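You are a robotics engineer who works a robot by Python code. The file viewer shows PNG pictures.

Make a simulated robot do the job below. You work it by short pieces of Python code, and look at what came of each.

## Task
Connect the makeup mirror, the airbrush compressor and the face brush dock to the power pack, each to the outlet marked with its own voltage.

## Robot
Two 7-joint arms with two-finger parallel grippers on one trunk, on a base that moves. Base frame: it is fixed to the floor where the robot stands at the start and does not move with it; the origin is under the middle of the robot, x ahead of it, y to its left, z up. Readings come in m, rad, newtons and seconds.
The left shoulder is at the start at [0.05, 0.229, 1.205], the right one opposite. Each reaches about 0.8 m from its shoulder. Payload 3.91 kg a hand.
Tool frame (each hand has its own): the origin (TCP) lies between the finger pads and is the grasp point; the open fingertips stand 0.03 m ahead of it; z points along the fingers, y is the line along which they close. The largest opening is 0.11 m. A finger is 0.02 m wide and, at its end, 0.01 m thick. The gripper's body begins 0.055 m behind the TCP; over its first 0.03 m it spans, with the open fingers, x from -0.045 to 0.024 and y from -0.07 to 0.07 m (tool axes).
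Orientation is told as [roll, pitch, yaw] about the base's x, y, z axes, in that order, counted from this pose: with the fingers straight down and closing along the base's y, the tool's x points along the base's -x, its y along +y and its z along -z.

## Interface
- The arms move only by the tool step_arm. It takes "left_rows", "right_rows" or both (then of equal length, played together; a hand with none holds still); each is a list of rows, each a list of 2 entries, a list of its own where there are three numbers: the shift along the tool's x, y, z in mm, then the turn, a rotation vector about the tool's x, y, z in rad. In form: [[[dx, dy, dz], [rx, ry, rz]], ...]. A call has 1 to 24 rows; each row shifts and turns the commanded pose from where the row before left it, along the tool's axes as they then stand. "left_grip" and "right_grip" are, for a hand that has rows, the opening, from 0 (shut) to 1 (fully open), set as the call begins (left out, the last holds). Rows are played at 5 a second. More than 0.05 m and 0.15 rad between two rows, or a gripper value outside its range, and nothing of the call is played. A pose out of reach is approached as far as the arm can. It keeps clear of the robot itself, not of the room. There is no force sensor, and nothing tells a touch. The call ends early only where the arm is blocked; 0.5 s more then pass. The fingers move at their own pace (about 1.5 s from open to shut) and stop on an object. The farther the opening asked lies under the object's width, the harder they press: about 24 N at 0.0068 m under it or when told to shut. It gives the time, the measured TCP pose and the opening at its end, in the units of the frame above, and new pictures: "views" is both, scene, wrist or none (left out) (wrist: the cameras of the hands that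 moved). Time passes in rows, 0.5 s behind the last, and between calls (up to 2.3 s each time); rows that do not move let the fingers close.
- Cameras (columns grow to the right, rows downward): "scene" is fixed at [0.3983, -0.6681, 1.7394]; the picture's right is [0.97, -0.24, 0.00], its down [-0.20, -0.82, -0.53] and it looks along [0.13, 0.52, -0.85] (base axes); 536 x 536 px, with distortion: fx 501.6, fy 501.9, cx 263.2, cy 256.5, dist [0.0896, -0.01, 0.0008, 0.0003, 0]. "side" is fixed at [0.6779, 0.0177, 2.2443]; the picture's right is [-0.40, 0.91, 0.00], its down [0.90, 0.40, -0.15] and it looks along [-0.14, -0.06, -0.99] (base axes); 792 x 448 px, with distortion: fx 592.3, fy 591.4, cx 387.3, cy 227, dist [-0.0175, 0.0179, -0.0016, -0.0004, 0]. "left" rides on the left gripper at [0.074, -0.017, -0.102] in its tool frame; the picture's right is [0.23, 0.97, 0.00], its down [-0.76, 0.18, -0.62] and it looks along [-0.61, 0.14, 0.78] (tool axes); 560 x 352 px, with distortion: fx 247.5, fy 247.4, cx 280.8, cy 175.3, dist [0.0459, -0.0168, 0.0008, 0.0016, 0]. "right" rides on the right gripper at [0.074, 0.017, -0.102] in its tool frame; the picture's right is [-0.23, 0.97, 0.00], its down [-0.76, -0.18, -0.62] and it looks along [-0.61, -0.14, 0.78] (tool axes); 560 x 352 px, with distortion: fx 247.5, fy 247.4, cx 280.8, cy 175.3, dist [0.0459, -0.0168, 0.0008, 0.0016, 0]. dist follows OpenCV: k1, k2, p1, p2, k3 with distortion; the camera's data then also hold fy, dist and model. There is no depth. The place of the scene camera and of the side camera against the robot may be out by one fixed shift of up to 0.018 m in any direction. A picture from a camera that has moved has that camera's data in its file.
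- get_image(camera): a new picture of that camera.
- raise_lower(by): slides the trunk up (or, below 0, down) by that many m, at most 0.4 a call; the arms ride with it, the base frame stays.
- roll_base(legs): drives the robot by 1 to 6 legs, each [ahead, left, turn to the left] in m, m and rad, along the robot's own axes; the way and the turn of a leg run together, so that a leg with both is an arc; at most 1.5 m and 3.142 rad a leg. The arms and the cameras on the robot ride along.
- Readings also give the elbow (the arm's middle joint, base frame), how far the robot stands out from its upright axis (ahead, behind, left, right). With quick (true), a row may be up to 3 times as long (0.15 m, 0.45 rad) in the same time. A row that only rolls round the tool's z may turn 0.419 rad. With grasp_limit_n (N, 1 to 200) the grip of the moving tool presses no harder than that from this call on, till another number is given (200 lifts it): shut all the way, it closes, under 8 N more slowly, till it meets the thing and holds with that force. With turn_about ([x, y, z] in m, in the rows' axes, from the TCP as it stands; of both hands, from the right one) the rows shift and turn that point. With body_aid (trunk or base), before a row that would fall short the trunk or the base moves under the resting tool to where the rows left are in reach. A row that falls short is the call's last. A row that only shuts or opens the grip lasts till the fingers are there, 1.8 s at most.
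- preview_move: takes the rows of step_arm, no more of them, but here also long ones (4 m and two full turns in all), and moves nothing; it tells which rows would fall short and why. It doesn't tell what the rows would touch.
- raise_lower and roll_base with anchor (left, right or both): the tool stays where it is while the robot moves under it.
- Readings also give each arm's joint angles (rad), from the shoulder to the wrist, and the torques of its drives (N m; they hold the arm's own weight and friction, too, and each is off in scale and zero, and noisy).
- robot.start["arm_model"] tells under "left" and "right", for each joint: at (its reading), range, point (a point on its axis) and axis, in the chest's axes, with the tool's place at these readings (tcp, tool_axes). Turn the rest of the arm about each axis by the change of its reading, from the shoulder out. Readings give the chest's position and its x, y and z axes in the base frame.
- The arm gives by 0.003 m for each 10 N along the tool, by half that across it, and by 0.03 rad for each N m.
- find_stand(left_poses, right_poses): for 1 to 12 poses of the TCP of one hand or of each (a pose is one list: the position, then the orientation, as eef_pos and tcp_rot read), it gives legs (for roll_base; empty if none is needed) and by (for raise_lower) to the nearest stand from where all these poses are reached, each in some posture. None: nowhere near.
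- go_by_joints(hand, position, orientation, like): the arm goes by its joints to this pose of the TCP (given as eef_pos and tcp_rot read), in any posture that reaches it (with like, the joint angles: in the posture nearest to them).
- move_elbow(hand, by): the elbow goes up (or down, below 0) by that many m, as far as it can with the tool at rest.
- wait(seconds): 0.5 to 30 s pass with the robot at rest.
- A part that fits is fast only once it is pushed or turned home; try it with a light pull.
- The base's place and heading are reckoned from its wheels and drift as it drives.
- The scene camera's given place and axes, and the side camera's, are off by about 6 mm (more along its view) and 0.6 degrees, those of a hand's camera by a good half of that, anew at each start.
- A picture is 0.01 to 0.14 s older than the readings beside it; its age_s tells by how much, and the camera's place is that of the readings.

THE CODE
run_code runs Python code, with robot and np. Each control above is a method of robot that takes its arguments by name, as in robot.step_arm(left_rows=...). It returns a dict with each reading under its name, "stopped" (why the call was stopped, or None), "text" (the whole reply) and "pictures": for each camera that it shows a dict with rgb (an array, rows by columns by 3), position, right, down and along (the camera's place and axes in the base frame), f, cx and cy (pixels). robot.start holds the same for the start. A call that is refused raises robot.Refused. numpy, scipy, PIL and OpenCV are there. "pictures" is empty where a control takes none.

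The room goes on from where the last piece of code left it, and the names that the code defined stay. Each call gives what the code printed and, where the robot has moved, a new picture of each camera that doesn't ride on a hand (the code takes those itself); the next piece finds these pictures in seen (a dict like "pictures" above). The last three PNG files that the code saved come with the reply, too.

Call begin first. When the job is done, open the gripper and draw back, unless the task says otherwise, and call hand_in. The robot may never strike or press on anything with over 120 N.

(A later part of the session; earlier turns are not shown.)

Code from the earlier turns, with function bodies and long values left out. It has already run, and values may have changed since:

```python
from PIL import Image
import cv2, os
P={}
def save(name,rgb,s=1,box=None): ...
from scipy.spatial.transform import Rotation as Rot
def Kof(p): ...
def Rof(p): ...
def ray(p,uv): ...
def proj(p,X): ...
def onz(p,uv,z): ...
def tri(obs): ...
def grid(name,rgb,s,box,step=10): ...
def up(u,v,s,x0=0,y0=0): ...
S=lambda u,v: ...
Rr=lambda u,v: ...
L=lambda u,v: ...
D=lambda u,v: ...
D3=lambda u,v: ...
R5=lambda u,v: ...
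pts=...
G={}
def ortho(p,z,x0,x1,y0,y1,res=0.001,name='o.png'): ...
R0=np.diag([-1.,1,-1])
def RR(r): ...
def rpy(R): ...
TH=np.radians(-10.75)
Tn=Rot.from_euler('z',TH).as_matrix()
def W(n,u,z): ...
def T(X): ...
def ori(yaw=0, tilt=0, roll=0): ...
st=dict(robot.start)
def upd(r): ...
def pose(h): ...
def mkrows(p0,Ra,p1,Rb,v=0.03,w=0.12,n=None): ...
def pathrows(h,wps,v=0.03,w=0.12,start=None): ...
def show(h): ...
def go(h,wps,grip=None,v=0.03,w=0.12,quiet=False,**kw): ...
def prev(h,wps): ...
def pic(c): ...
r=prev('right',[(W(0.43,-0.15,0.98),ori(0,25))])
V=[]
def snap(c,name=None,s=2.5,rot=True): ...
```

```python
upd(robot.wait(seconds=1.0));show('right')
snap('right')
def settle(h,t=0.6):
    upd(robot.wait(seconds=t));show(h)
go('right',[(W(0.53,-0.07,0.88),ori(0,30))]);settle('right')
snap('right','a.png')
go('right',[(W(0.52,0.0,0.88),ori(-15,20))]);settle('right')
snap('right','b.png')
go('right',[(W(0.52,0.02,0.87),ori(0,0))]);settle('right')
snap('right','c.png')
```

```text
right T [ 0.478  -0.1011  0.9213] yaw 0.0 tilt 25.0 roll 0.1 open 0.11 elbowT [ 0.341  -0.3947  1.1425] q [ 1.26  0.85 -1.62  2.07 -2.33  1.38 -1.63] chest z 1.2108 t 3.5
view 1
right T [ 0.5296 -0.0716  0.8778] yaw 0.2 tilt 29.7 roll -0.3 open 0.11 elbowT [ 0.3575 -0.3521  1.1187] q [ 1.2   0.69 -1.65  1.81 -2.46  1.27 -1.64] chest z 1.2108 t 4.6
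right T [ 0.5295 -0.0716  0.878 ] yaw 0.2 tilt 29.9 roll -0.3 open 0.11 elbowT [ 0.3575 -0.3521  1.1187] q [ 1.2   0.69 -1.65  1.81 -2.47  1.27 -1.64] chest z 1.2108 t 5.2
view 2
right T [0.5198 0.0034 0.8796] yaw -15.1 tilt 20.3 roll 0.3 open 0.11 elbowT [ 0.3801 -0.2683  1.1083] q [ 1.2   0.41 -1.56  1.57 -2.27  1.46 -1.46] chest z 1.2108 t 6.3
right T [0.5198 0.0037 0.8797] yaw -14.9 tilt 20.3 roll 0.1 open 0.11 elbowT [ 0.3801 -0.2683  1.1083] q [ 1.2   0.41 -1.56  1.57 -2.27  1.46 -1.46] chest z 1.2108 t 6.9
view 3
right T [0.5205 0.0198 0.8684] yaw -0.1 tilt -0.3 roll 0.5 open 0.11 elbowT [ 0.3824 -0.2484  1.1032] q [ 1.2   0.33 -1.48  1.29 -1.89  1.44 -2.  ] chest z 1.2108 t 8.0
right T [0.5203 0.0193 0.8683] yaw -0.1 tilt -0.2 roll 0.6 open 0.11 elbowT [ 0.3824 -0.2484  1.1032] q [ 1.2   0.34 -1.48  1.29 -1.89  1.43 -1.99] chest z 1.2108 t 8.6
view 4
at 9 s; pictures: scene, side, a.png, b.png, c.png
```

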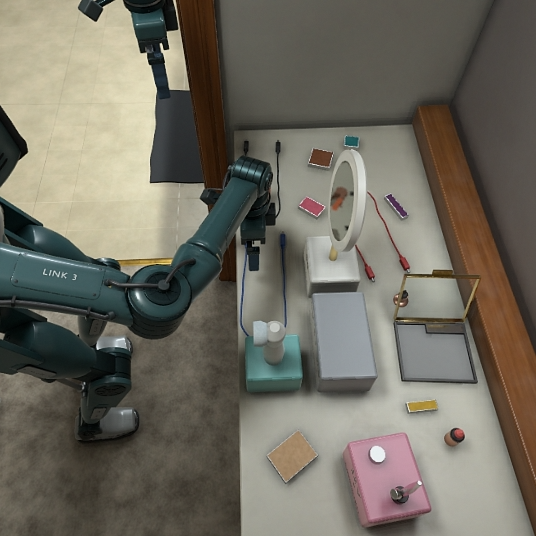

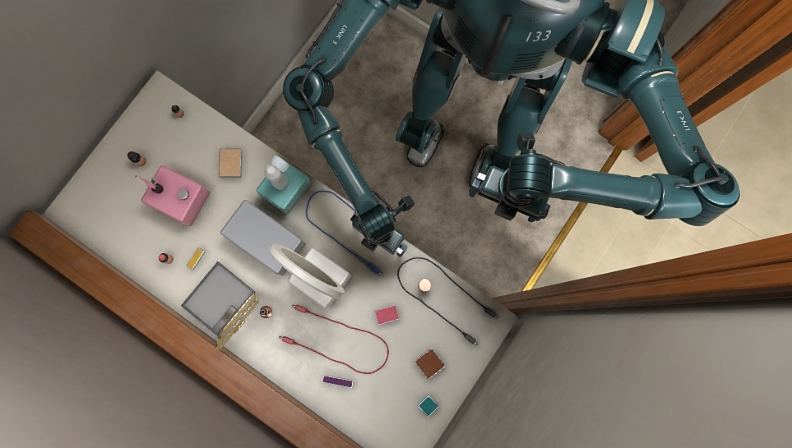

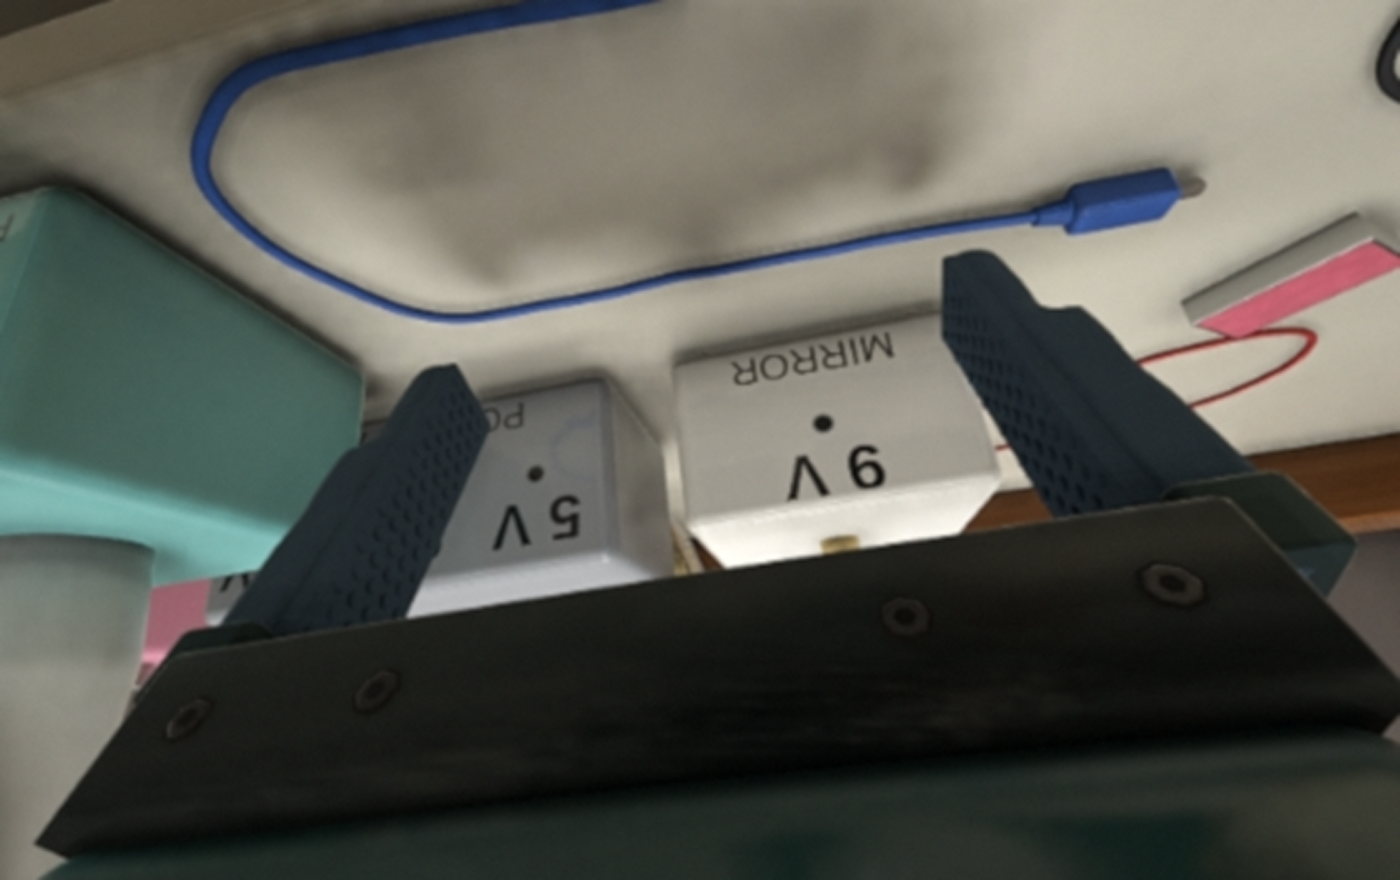

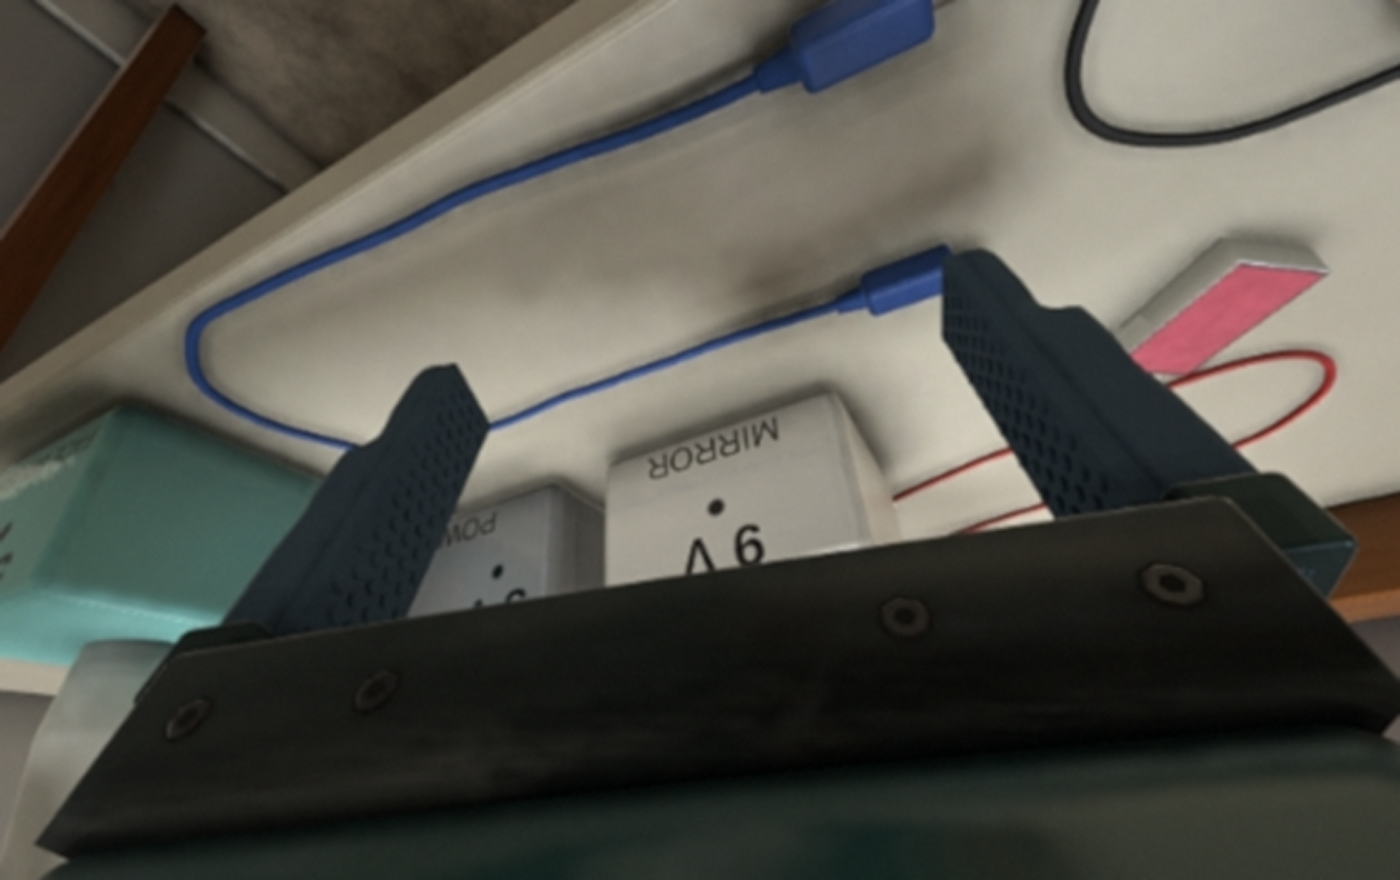

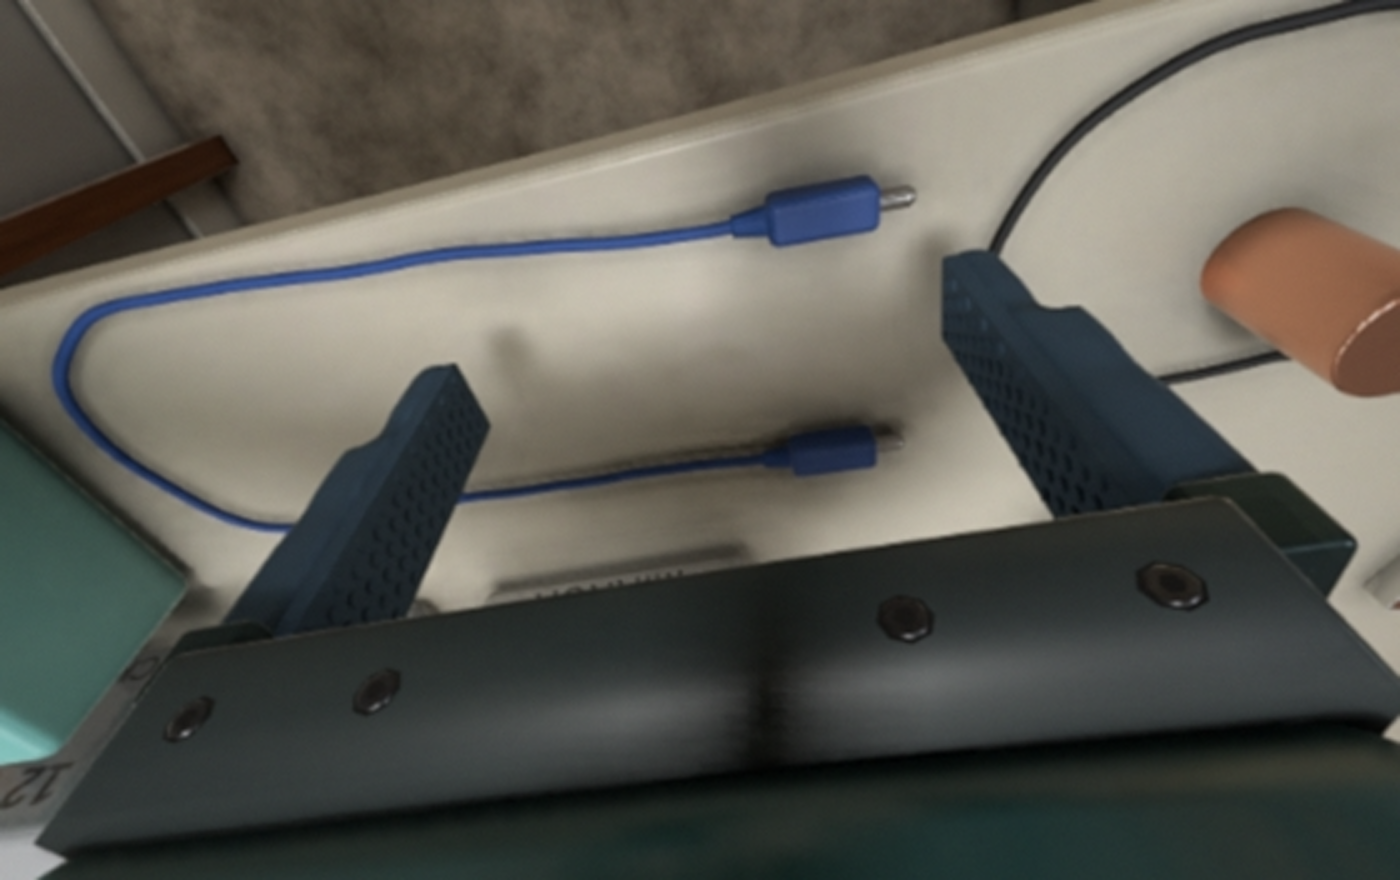

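```python
def integ(p,R,rows):
    p=p.copy();R=R.copy()
    for d,r in rows:
        p=p+R@np.array(d)/1000;R=R@Rot.from_rotvec(r).as_matrix()
    return p,R
s0=(np.array(robot.start['right_eef_pos']),RR(robot.start['right_tcp_rot']))
c=(s0[0].copy(),RR([0,0,0]))
for s,wps in [(s0,[(W(0.42,-0.10,1.0),ori(0,25)),(W(0.48,-0.10,0.92),ori(0,25))]),(V[1]['tcp'],[(W(0.53,-0.07,0.88),ori(0,30))]),(V[2]['tcp'],[(W(0.52,0.0,0.88),ori(-15,20))]),(V[3]['tcp'],[(W(0.52,0.02,0.87),ori(0,0))])]:
    c=integ(*c,pathrows('right',wps,start=s));print(T(c[0]),np.degrees(rpy(c[1])))
cmd={'right':c,'left':(np.array(robot.start['left_eef_pos']),RR([0,0,0]))}
def go(h,wps,grip=None,v=0.03,w=0.12,quiet=False,hold=1,**kw):
    rows=pathrows(h,wps,v,w,start=cmd[h])+[[[0,0,0],[0,0,0]]]*hold
    for i in range(0,len(rows),24):
        a={h+'_rows':rows[i:i+24]};a.update(kw)
        if grip is not None:a[h+'_grip']=grip
        r=upd(robot.step_arm(**a))
        cmd[h]=integ(*cmd[h],rows[i:i+24])
        if r['stopped']:
            print('STOPPED',r['stopped'],r['text'][:600]);cmd[h]=pose(h);show(h);return False
    if not quiet: show(h)
    return True
def err(h):
    p,R=pose(h);return T(p-cmd[h][0])*1000,np.degrees(T(Rot.from_matrix(R@cmd[h][1].T).as_rotvec()))
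for n,u,z,yaw,tilt,roll in [(0.52,-0.03,0.90,25,35,0),(0.52,-0.08,0.97,0,5,0),(0.50,-0.10,0.92,-25,30,0),(0.48,-0.12,0.86,0,55,0),(0.42,-0.2,0.88,0,40,15),(0.42,-0.25,0.93,20,25,0),(0.44,-0.36,0.90,25,35,0),(0.48,-0.40,0.92,-5,30,0)]:
    if not go('right',[(W(n,u,z),ori(yaw,tilt,roll))],hold=3):break
    print(err('right'));snap('right')
def mosaic(name,ids,cols=2,s=1.3):
    ims=[cv2.resize(V[i]['rgb'],None,fx=s,fy=s,interpolation=cv2.INTER_CUBIC) for i in ids]
    for im,i in zip(ims,ids): cv2.putText(im,str(i),(5,im.shape[0]-8),0,.8,(255,255,0),2)
    while len(ims)%cols: ims.append(ims[0]*0)
    Image.fromarray(np.vstack([np.hstack(ims[i:i+cols]) for i in range(0,len(ims),cols)])).save(name)
mosaic('a.png',range(5,9));mosaic('b.png',range(9,len(V)))
```

```text
[ 0.4803 -0.1002  0.9201] [ -0.0503 -25.067  -10.7287]
[ 0.5323 -0.0693  0.8788] [ -0.1726 -30.0861 -10.7477]
[0.5229 0.0023 0.8809] [  0.1668 -20.201  -25.8984]
[0.5231 0.0186 0.8712] [  0.1203   0.0524 -10.942 ]
right T [ 0.5192 -0.0309  0.8982] yaw 24.8 tilt 34.7 roll 0.1 open 0.11 elbowT [ 0.3494 -0.3616  1.1156] q [ 1.18  0.73 -1.6   1.89 -2.5   1.08 -2.  ] chest z 1.2108 t 10.6
(array([-0.8244, -0.9036, -1.8   ]), array([-0.0748,  0.2726, -0.1225]))
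view 5
right T [ 0.5207 -0.0789  0.9697] yaw 0.0 tilt 5.0 roll 0.1 open 0.11 elbowT [ 0.3708 -0.3484  1.1588] q [ 1.36  0.69 -1.45  1.68 -1.81  1.54 -1.97] chest z 1.2108 t 12.5
(array([ 0.7467,  1.148 , -0.3   ]), array([ 0.1142, -0.042 ,  0.0457]))
view 6
right T [ 0.4983 -0.101   0.9187] yaw -25.3 tilt 30.0 roll 0.2 open 0.11 elbowT [ 0.3578 -0.3539  1.129 ] q [ 1.25  0.7  -1.61  1.94 -2.39  1.61 -1.23] chest z 1.2108 t 14.4
(array([-1.7107, -1.0301, -1.3   ]), array([ 0.125 , -0.0841, -0.2031]))
view 7
right T [ 0.483  -0.1172  0.87  ] yaw -4.7 tilt 50.9 roll 0.9 open 0.11 elbowT [ 0.3936 -0.2933  1.2212] q [ 1.67  0.47 -2.56  2.07 -2.86  1.32 -0.65] chest z 1.2111 t 16.2
(array([ 3.03  ,  2.8406, 10.    ]), array([ 0.7172,  4.0389, -3.9286]))
view 8
right T [ 0.4781 -0.1203  0.8724] yaw -5.1 tilt 49.3 roll 1.6 open 0.11 elbowT [ 0.3947 -0.3028  1.2277] q [ 1.68  0.5  -2.56  2.1  -2.86  1.3  -0.66] chest z 1.2111 t 16.9
(array([58.1351, 79.672 , -7.6   ]), array([ -9.9562,  -8.8151, -14.4632]))
view 9
right T [ 0.4588 -0.1576  0.9263] yaw 11.7 tilt 30.7 roll -13.1 open 0.11 elbowT [ 0.3574 -0.3622  1.2813] q [ 1.94  0.71 -2.5   2.23 -2.39  1.14 -1.3 ] chest z 1.2093 t 18.3
(array([38.845 , 92.4202, -3.7   ]), array([ -9.6301,  -8.6597, -14.3738]))
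view 10
right T [ 0.4556 -0.2755  0.9194] yaw 20.1 tilt 39.8 roll -15.8 open 0.11 elbowT [ 0.2115 -0.5037  1.2059] q [ 1.83  1.41 -2.46  2.32 -2.86  1.01 -1.76] chest z 1.2053 t 19.9
(array([15.5748, 84.5415, 19.4   ]), array([ -9.7666,  -9.1869, -14.4571]))
view 11
right T [ 0.4779 -0.3187  0.95  ] yaw -13.6 tilt 40.3 roll -10.0 open 0.11 elbowT [ 0.2256 -0.5002  1.2069] q [ 1.79  1.37 -2.22  2.25 -2.57  1.32 -1.51] chest z 1.1991 t 21.6
(array([-2.0585, 81.2537, 30.    ]), array([ -9.7874,  -8.8673, -14.3457]))
view 12
at 22 s; pictures: scene, side, a.png, b.png
```

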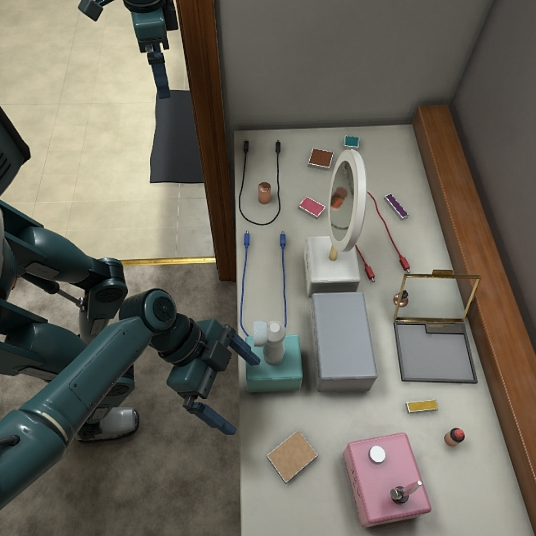

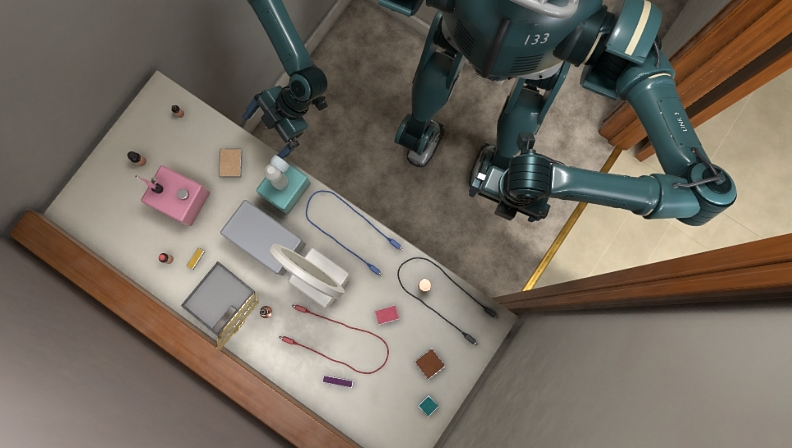

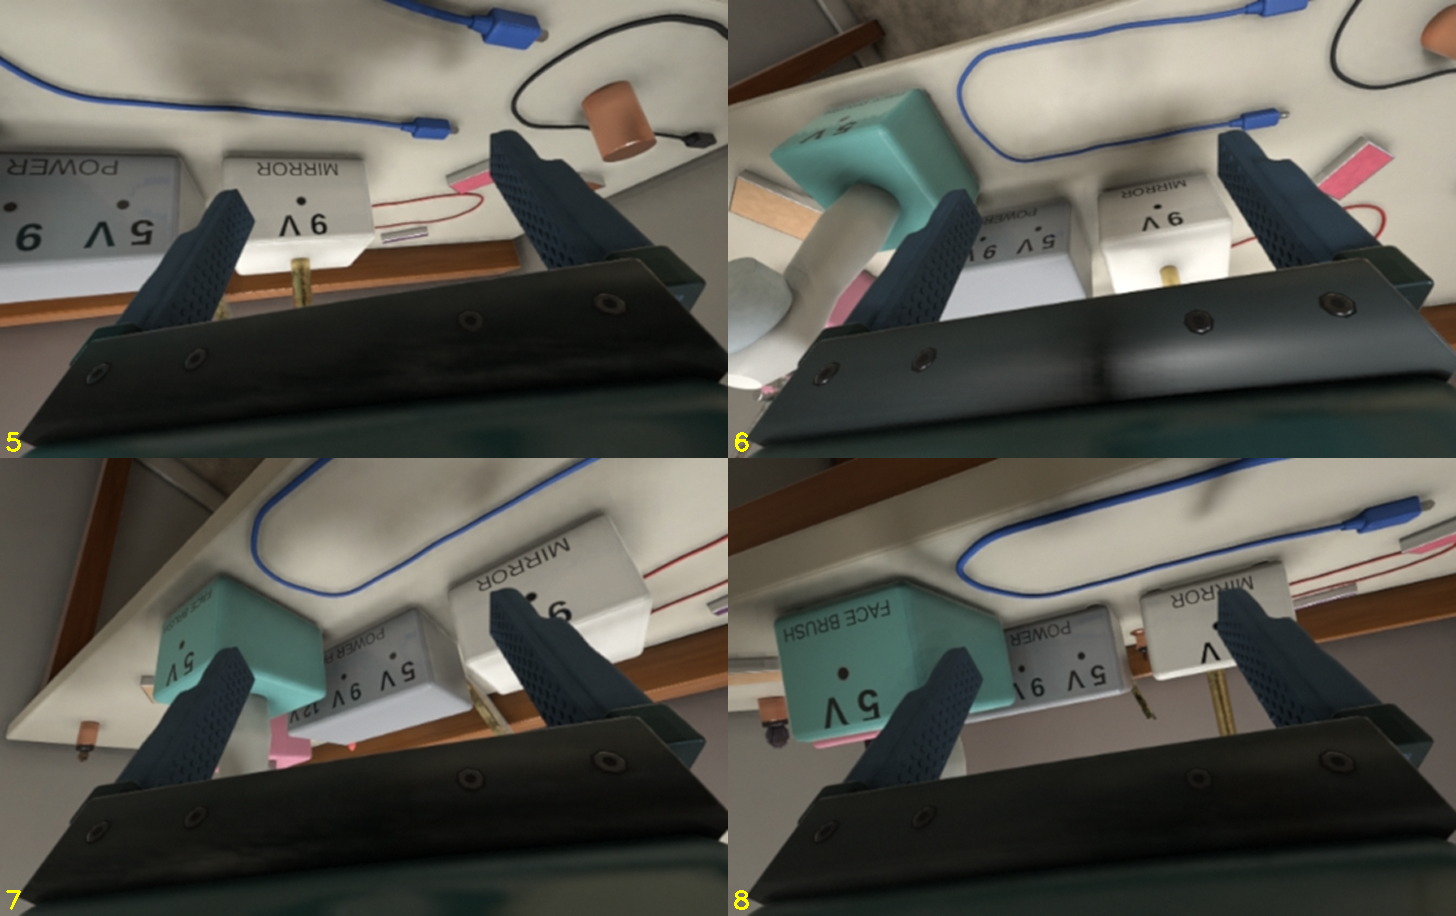

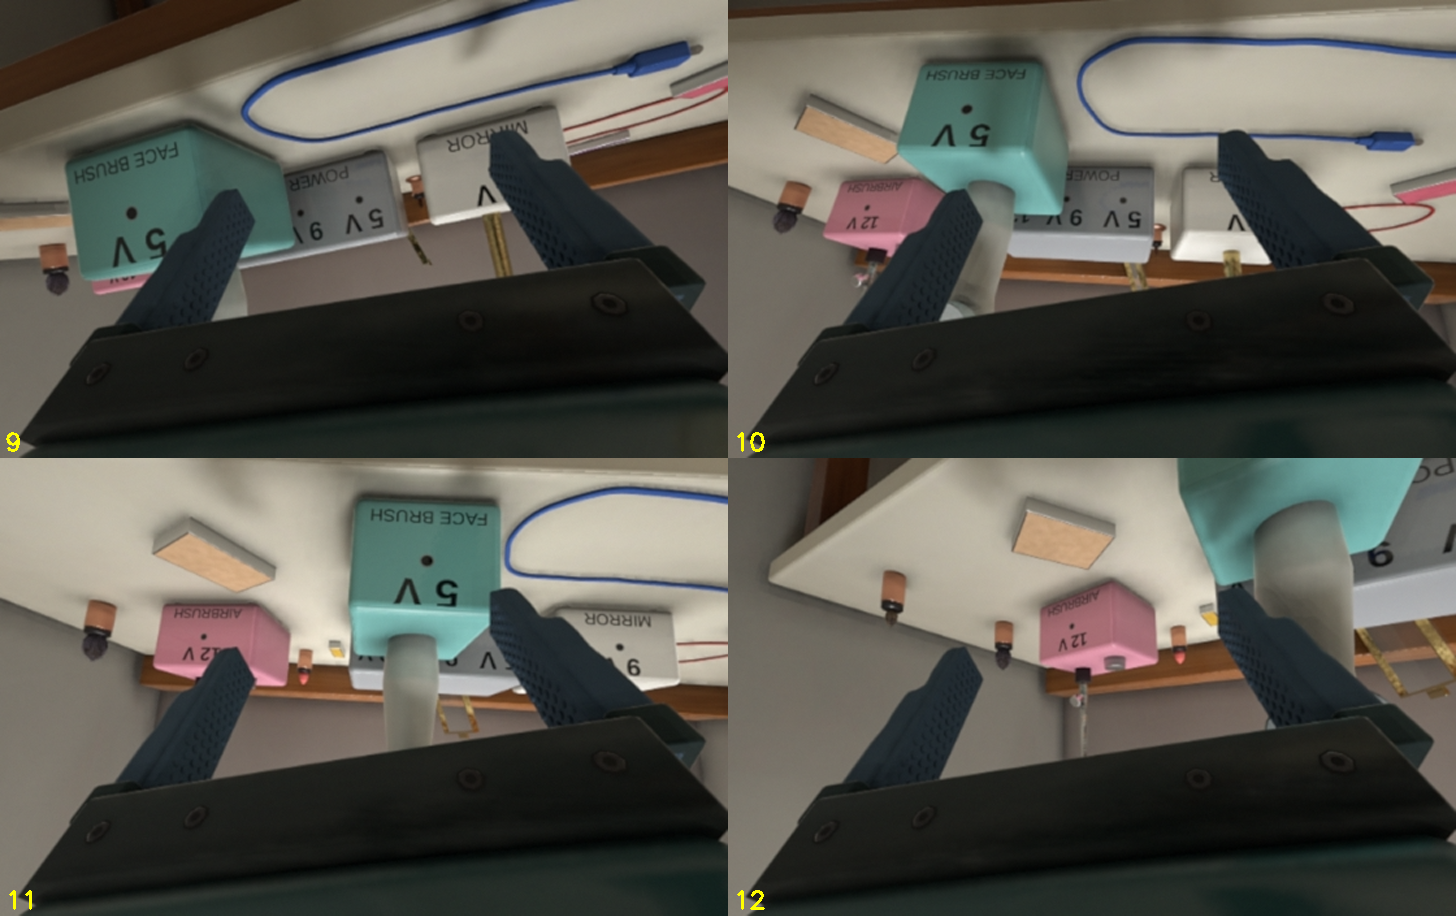

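```python
print(st['text'])
cmd['right']=pose('right')
def go(h,wps,grip=None,v=0.03,w=0.12,quiet=False,hold=1,tol=6,check=True,**kw):
    rows=pathrows(h,wps,v,w,start=cmd[h])+[[[0,0,0],[0,0,0]]]*hold
    for i in range(0,len(rows),24):
        ch=rows[i:i+24]
        if check:
            t=robot.preview_move(**{h+'_rows':ch})['text']
            if 'every row is in reach' not in t:
                print('PREVIEW:',t);raise RuntimeError('not in reach')
        a={h+'_rows':ch};a.update(kw)
        if grip is not None:a[h+'_grip']=grip
        r=upd(robot.step_arm(**a))
        cmd[h]=integ(*cmd[h],ch)
        e,er=err(h)
        extra=[l for l in r['text'].split('\n') if not l.startswith(('time_s','left_','right_','trunk travel','robot x','stands out','chest '))]
        if extra and any(x.strip() for x in extra): print('TEXT',extra)
        if r['stopped'] or np.linalg.norm(e)>tol or np.linalg.norm(er)>2.5:
            print('STOPPED/DEV',r['stopped'],e,er);cmd[h]=pose(h);show(h);raise RuntimeError('deviation')
    if not quiet: show(h)
    return True
p,R=pose('right')
go('right',[(p+W(-0.04,-0.02,0.0),None),(W(0.43,-0.36,0.98),ori(0,20))],hold=2)
AM=robot.start['arm_model']
def fk(h,q,full=False):
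    m=AM[h];R=np.eye(3);t=np.zeros(3);pts=[];axs=[]
    for i in range(7):
        a=np.array(m['axis'][i]);a=a/np.linalg.norm(a);p=np.array(m['point'][i])
        pts.append(R@p+t);axs.append(R@a)
        Q=Rot.from_rotvec(a*(q[i]-m['at'][i])).as_matrix()
        t=R@(p-Q@p)+t;R=R@Q
    pos=R@np.array(m['tcp'])+t;Rt=R@np.array(m['tool_axes']).T
    return (pos,Rt,np.array(pts),np.array(axs)) if full else (pos,Rt)
def chest(): return np.array(st['chest position']),np.array(st['chest axes']).T
cp,cR=chest();pp,Rr_=fk('right',st['right_joint angles']);print(cp+cR@pp,pose('right')[0],np.degrees(Rot.from_matrix((cR@Rr_).T@pose('right')[1]).as_rotvec()))
snap('right','a.png')
```

```text
time_s: 21.6
left_eef_pos: [0.3965, 0.1301, 1.1595]
left_tcp_rot: [0.0, 0.0, 0.002]
left_opening: 0.1099
left_joint angles: [1.92, 0.668, -1.499, 1.894, -1.215, 1.751, -1.873]
left_joint torques: [11.87, -1.36, 5.93, -0.82, 0.0, -0.01, 0.06]
left_elbow: [0.2876, 0.4051, 1.2872]
right_eef_pos: [0.4101, -0.4023, 0.95]
right_tcp_rot: [-0.175, -0.704, -0.425]
right_opening: 0.11
right_joint angles: [1.791, 1.372, -2.22, 2.248, -2.569, 1.319, -1.506]
right_joint torques: [6.13, -1.83, 4.85, 0.09, -0.56, 0.16, -0.03]
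right_elbow: [0.1283, -0.5335, 1.2069]
right joints allow a turn about the tool's z of: [4.538, -1.571]
trunk travel left (down, up): [-0.425, 0.078]
robot x, y, heading: [-0.003, -0.002, -0.003]
stands out: [0.466, 0.295, 0.465, 0.597]
chest position: [-0.0007, -0.0001, 1.1991]
chest axes: [[1.0, 0.0, 0.0001], [0.0, 1.0, 0.0], [-0.0001, 0.0, 1.0]]
TEXT ["right joints allow a turn about the tool's z of: [5.411, -0.524]"]
right T [ 0.4319 -0.3591  0.9794] yaw 0.1 tilt 19.9 roll 0.2 open 0.11 elbowT [ 0.1193 -0.5255  1.1926] q [ 1.79  1.74 -1.95  2.19 -1.92  1.19 -2.44] chest z 1.2071 t 23.5
[ 0.3578 -0.4321  0.9791] [ 0.3573 -0.4334  0.9794] [ 0.0068  0.0267 -0.0335]
view 13
at 24 s; pictures: scene, side, a.png
```

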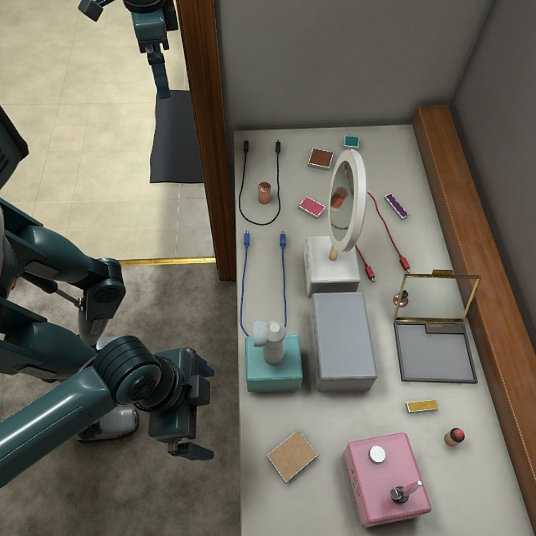

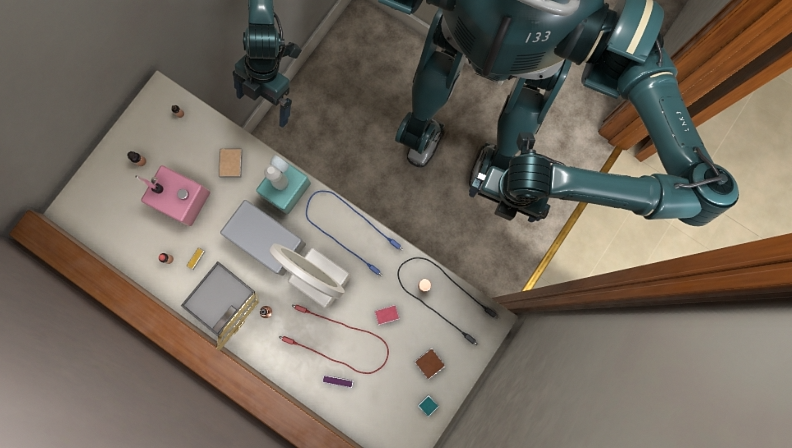

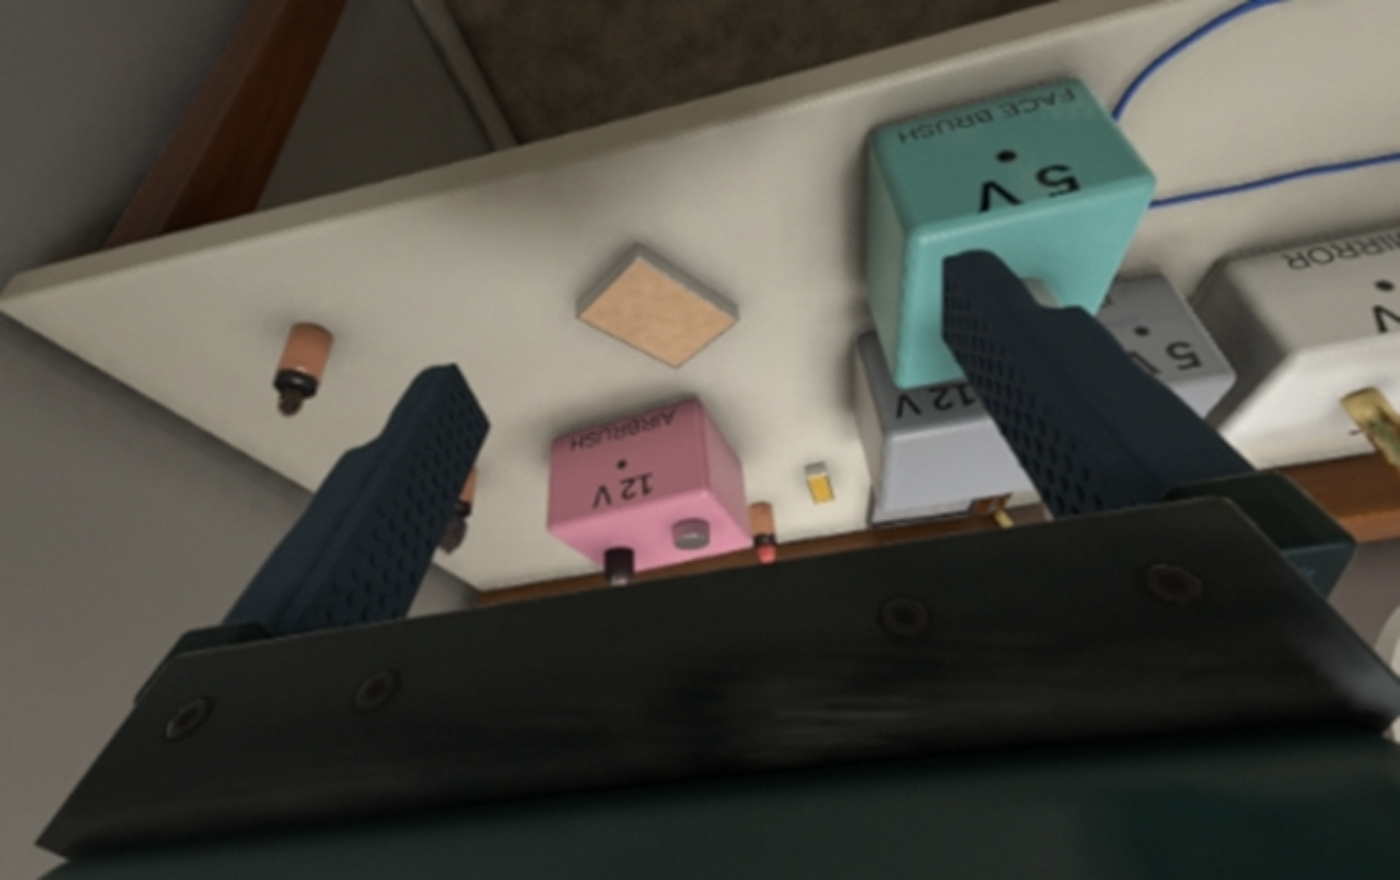

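```python
go('right',[(W(0.53,-0.43,0.92),ori(-5,25))],hold=3);snap('right','a.png')
go('right',[(W(0.54,-0.47,0.90),ori(-15,30))],hold=3);snap('right','b.png')
def blob(p,uv,r=9):
    g=p['rgb'].astype(float).mean(2);H,Wd=g.shape
    u,v=int(round(uv[0])),int(round(uv[1]))
    if u-r<0 or v-r<0 or u+r>=Wd or v+r>=H: return None
    for it in range(2):
        pa=g[v-r:v+r+1,u-r:u+r+1]
        if pa.shape!=(2*r+1,2*r+1): return None
        bg=np.percentile(pa,65)
        sm=cv2.GaussianBlur(pa,(0,0),1.0)
        yy,xx=np.mgrid[-r:r+1,-r:r+1]
        sc=(bg-sm)*np.exp(-(xx**2+yy**2)/(2*4.**2))
        j,i=np.unravel_index(np.argmax(sc),sc.shape)
        mn=sm[j,i];
        if bg-mn<0.2*bg: return None
        w=np.clip((bg-pa)/(bg-mn)-0.25,0,0.5)
        n,lab=cv2.connectedComponents((w>0).astype(np.uint8),connectivity=4)
        m=lab==lab[j,i]
        c=np.array([(xx*w*m).sum(),(yy*w*m).sum()])/(w*m).sum()+[u,v]
        edge=m[0].any() or m[-1].any() or m[:,0].any() or m[:,-1].any()
        u,v=int(round(c[0])),int(round(c[1]))
    if edge: return None
    return c,np.sqrt((w*m).sum()/0.5/np.pi)*2
U=lambda i,u,v,s=2.5:(V[i],up(u,v,s))
SK={}
SK['mir']=tri([U(1,877,401),U(2,823,423),U(3,716,507),U(13,1384,285)])[0]
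SK['p5']=tri([U(1,644,443),U(2,536,473),U(3,497,571),U(13,1141,331)])[0]
SK['p9']=tri([U(1,537,463),U(5,10,207,1.3),U(7,343,677-458,1.3)])[0]
SK['dock']=tri([U(1,241,320),U(13,1006,156),U(11,427,561-458,1.3)])[0]
SK['comp']=tri([U(1,176,561),U(13,622,464),U(11,203,637-458,1.3)])[0]
for k,X in SK.items():print(k,T(X))
OB=[];tiles=[]
for k,X in SK.items():
    for i,p in enumerate(V):
        if i==0: continue
        if (X-p['position'])@p['along']<0.05: continue
        uv=proj(p,X)[0];b=blob(p,uv)
        if b is None or np.linalg.norm(b[0]-uv)>4: continue
        dist=(X-p['position'])@p['along']
        print(k,i,b[0],np.round(b[0]-uv,1),'diam mm %.1f'%(b[1]*dist/247.5*1000))
        OB.append((k,i,b[0]))
        t=cv2.getRectSubPix(p['rgb'],(25,25),tuple(map(float,b[0])));t=cv2.resize(t,None,fx=5,fy=5,interpolation=cv2.INTER_CUBIC);cv2.putText(t,'%s %d'%(k,i),(2,12),0,.45,(255,0,0),1);cv2.circle(t,(62,62),1,(255,255,0),-1);tiles.append(t)
while len(tiles)%10:tiles.append(tiles[0]*0)
Image.fromarray(np.vstack([np.hstack(tiles[i:i+10]) for i in range(0,len(tiles),10)])).save('c.png')
```

```text
TEXT ["right joints allow a turn about the tool's z of: [5.411, -0.349]"]
right T [ 0.5302 -0.4308  0.9208] yaw -5.0 tilt 25.0 roll -0.0 open 0.11 elbowT [ 0.1852 -0.5122  1.2015] q [ 1.66  1.52 -2.03  1.72 -1.89  0.83 -2.51] chest z 1.2071 t 25.2
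view 14
TEXT ["right joints allow a turn about the tool's z of: [5.236, -0.698]"]
right T [ 0.5424 -0.4686  0.9006] yaw -14.9 tilt 29.7 roll 0.1 open 0.11 elbowT [ 0.1888 -0.5108  1.2006] q [ 1.59  1.49 -2.05  1.62 -2.02  0.71 -2.29] chest z 1.2071 t 26.3
view 15
mir [ 0.625  -0.0426  0.8461]
p5 [ 0.6241 -0.1523  0.8462]
p9 [ 0.6238 -0.2073  0.8459]
dock [ 0.4951 -0.2442  0.8457]
comp [ 0.6615 -0.4499  0.8467]
mir 1 [350.5598 159.3126] [0.1 0.2] diam mm 6.5
mir 2 [328.7997 168.9261] [-0.4 -0.7] diam mm 6.3
mir 3 [285.9642 202.4994] [0. 0.] diam mm 6.1
mir 5 [231.3019 154.1342] [-2.3 -1. ] diam mm 6.3
mir 6 [329.9256 158.5292] [-0.5  1.9] diam mm 5.6
mir 7 [408.0523 106.5691] [ 1.3 -2.6] diam mm 4.8
mir 11 [476.3252 145.08  ] [-0.9 -1.5] diam mm 6.8
p5 1 [257.502  176.2304] [0.1 0.2] diam mm 6.0
p5 2 [213.7233 189.1724] [-0.3 -0.5] diam mm 5.9
p5 3 [198.5586 228.2462] [-0.   0.1] diam mm 5.5
p5 5 [ 94.1752 156.9729] [-1.9 -1. ] diam mm 6.8
p5 6 [238.2515 175.4856] [-0.1  1.9] diam mm 5.4
p5 7 [301.8262 151.8133] [ 0.6 -1.9] diam mm 5.7
p5 8 [271.3257 151.7755] [-0.8 -2.3] diam mm 6.2
p5 9 [275.8938 153.2347] [-0.8 -3. ] diam mm 6.1
p5 10 [303.5125 153.7955] [-0.6 -0.7] diam mm 6.2
p5 13 [456.2175 132.0416] [ 0.2 -0.2] diam mm 6.4
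p9 1 [214.3593 184.1019] [0.2 0.3] diam mm 6.0
p9 6 [195.5688 183.3844] [0.  1.9] diam mm 5.3
p9 7 [263.8635 167.8114] [ 0.2 -1.5] diam mm 5.6
p9 8 [225.3223 161.6802] [-1.  -1.8] diam mm 6.1
p9 9 [230.6476 163.4975] [-1.  -2.4] diam mm 6.2
dock 1 [ 96.1295 126.5282] [0.4 0.1] diam mm 5.3
dock 7 [139.4872 143.313 ] [-0.6 -2.3] diam mm 4.6
dock 8 [ 88.1313 165.3611] [-2.8 -2.8] diam mm 6.0
dock 10 [183.3694  83.6477] [-0.7 -1. ] diam mm 5.7
dock 11 [328.1047  78.6585] [-1.2 -2.1] diam mm 6.1
dock 13 [402.0036  62.0181] [ 1.  -0.4] diam mm 5.5
comp 1 [ 70.1686 223.6004] [ 0.6 -0. ] diam mm 6.3
comp 10 [106.6144 159.3308] [ 0.1 -0.4] diam mm 6.6
comp 11 [156.2841 137.073 ] [-1.2 -1. ] diam mm 6.3
comp 12 [264.0423 128.9619] [-0.2 -1.4] diam mm 6.1
comp 13 [248.2841 185.3651] [ 0.6 -0.1] diam mm 6.5
comp 14 [288.8048 163.982 ] [-1.3 -0.2] diam mm 5.7
comp 15 [344.416  151.2263] [ 0.9 -1.3] diam mm 6.1
at 26 s; pictures: scene, side, a.png, b.png, c.png
```

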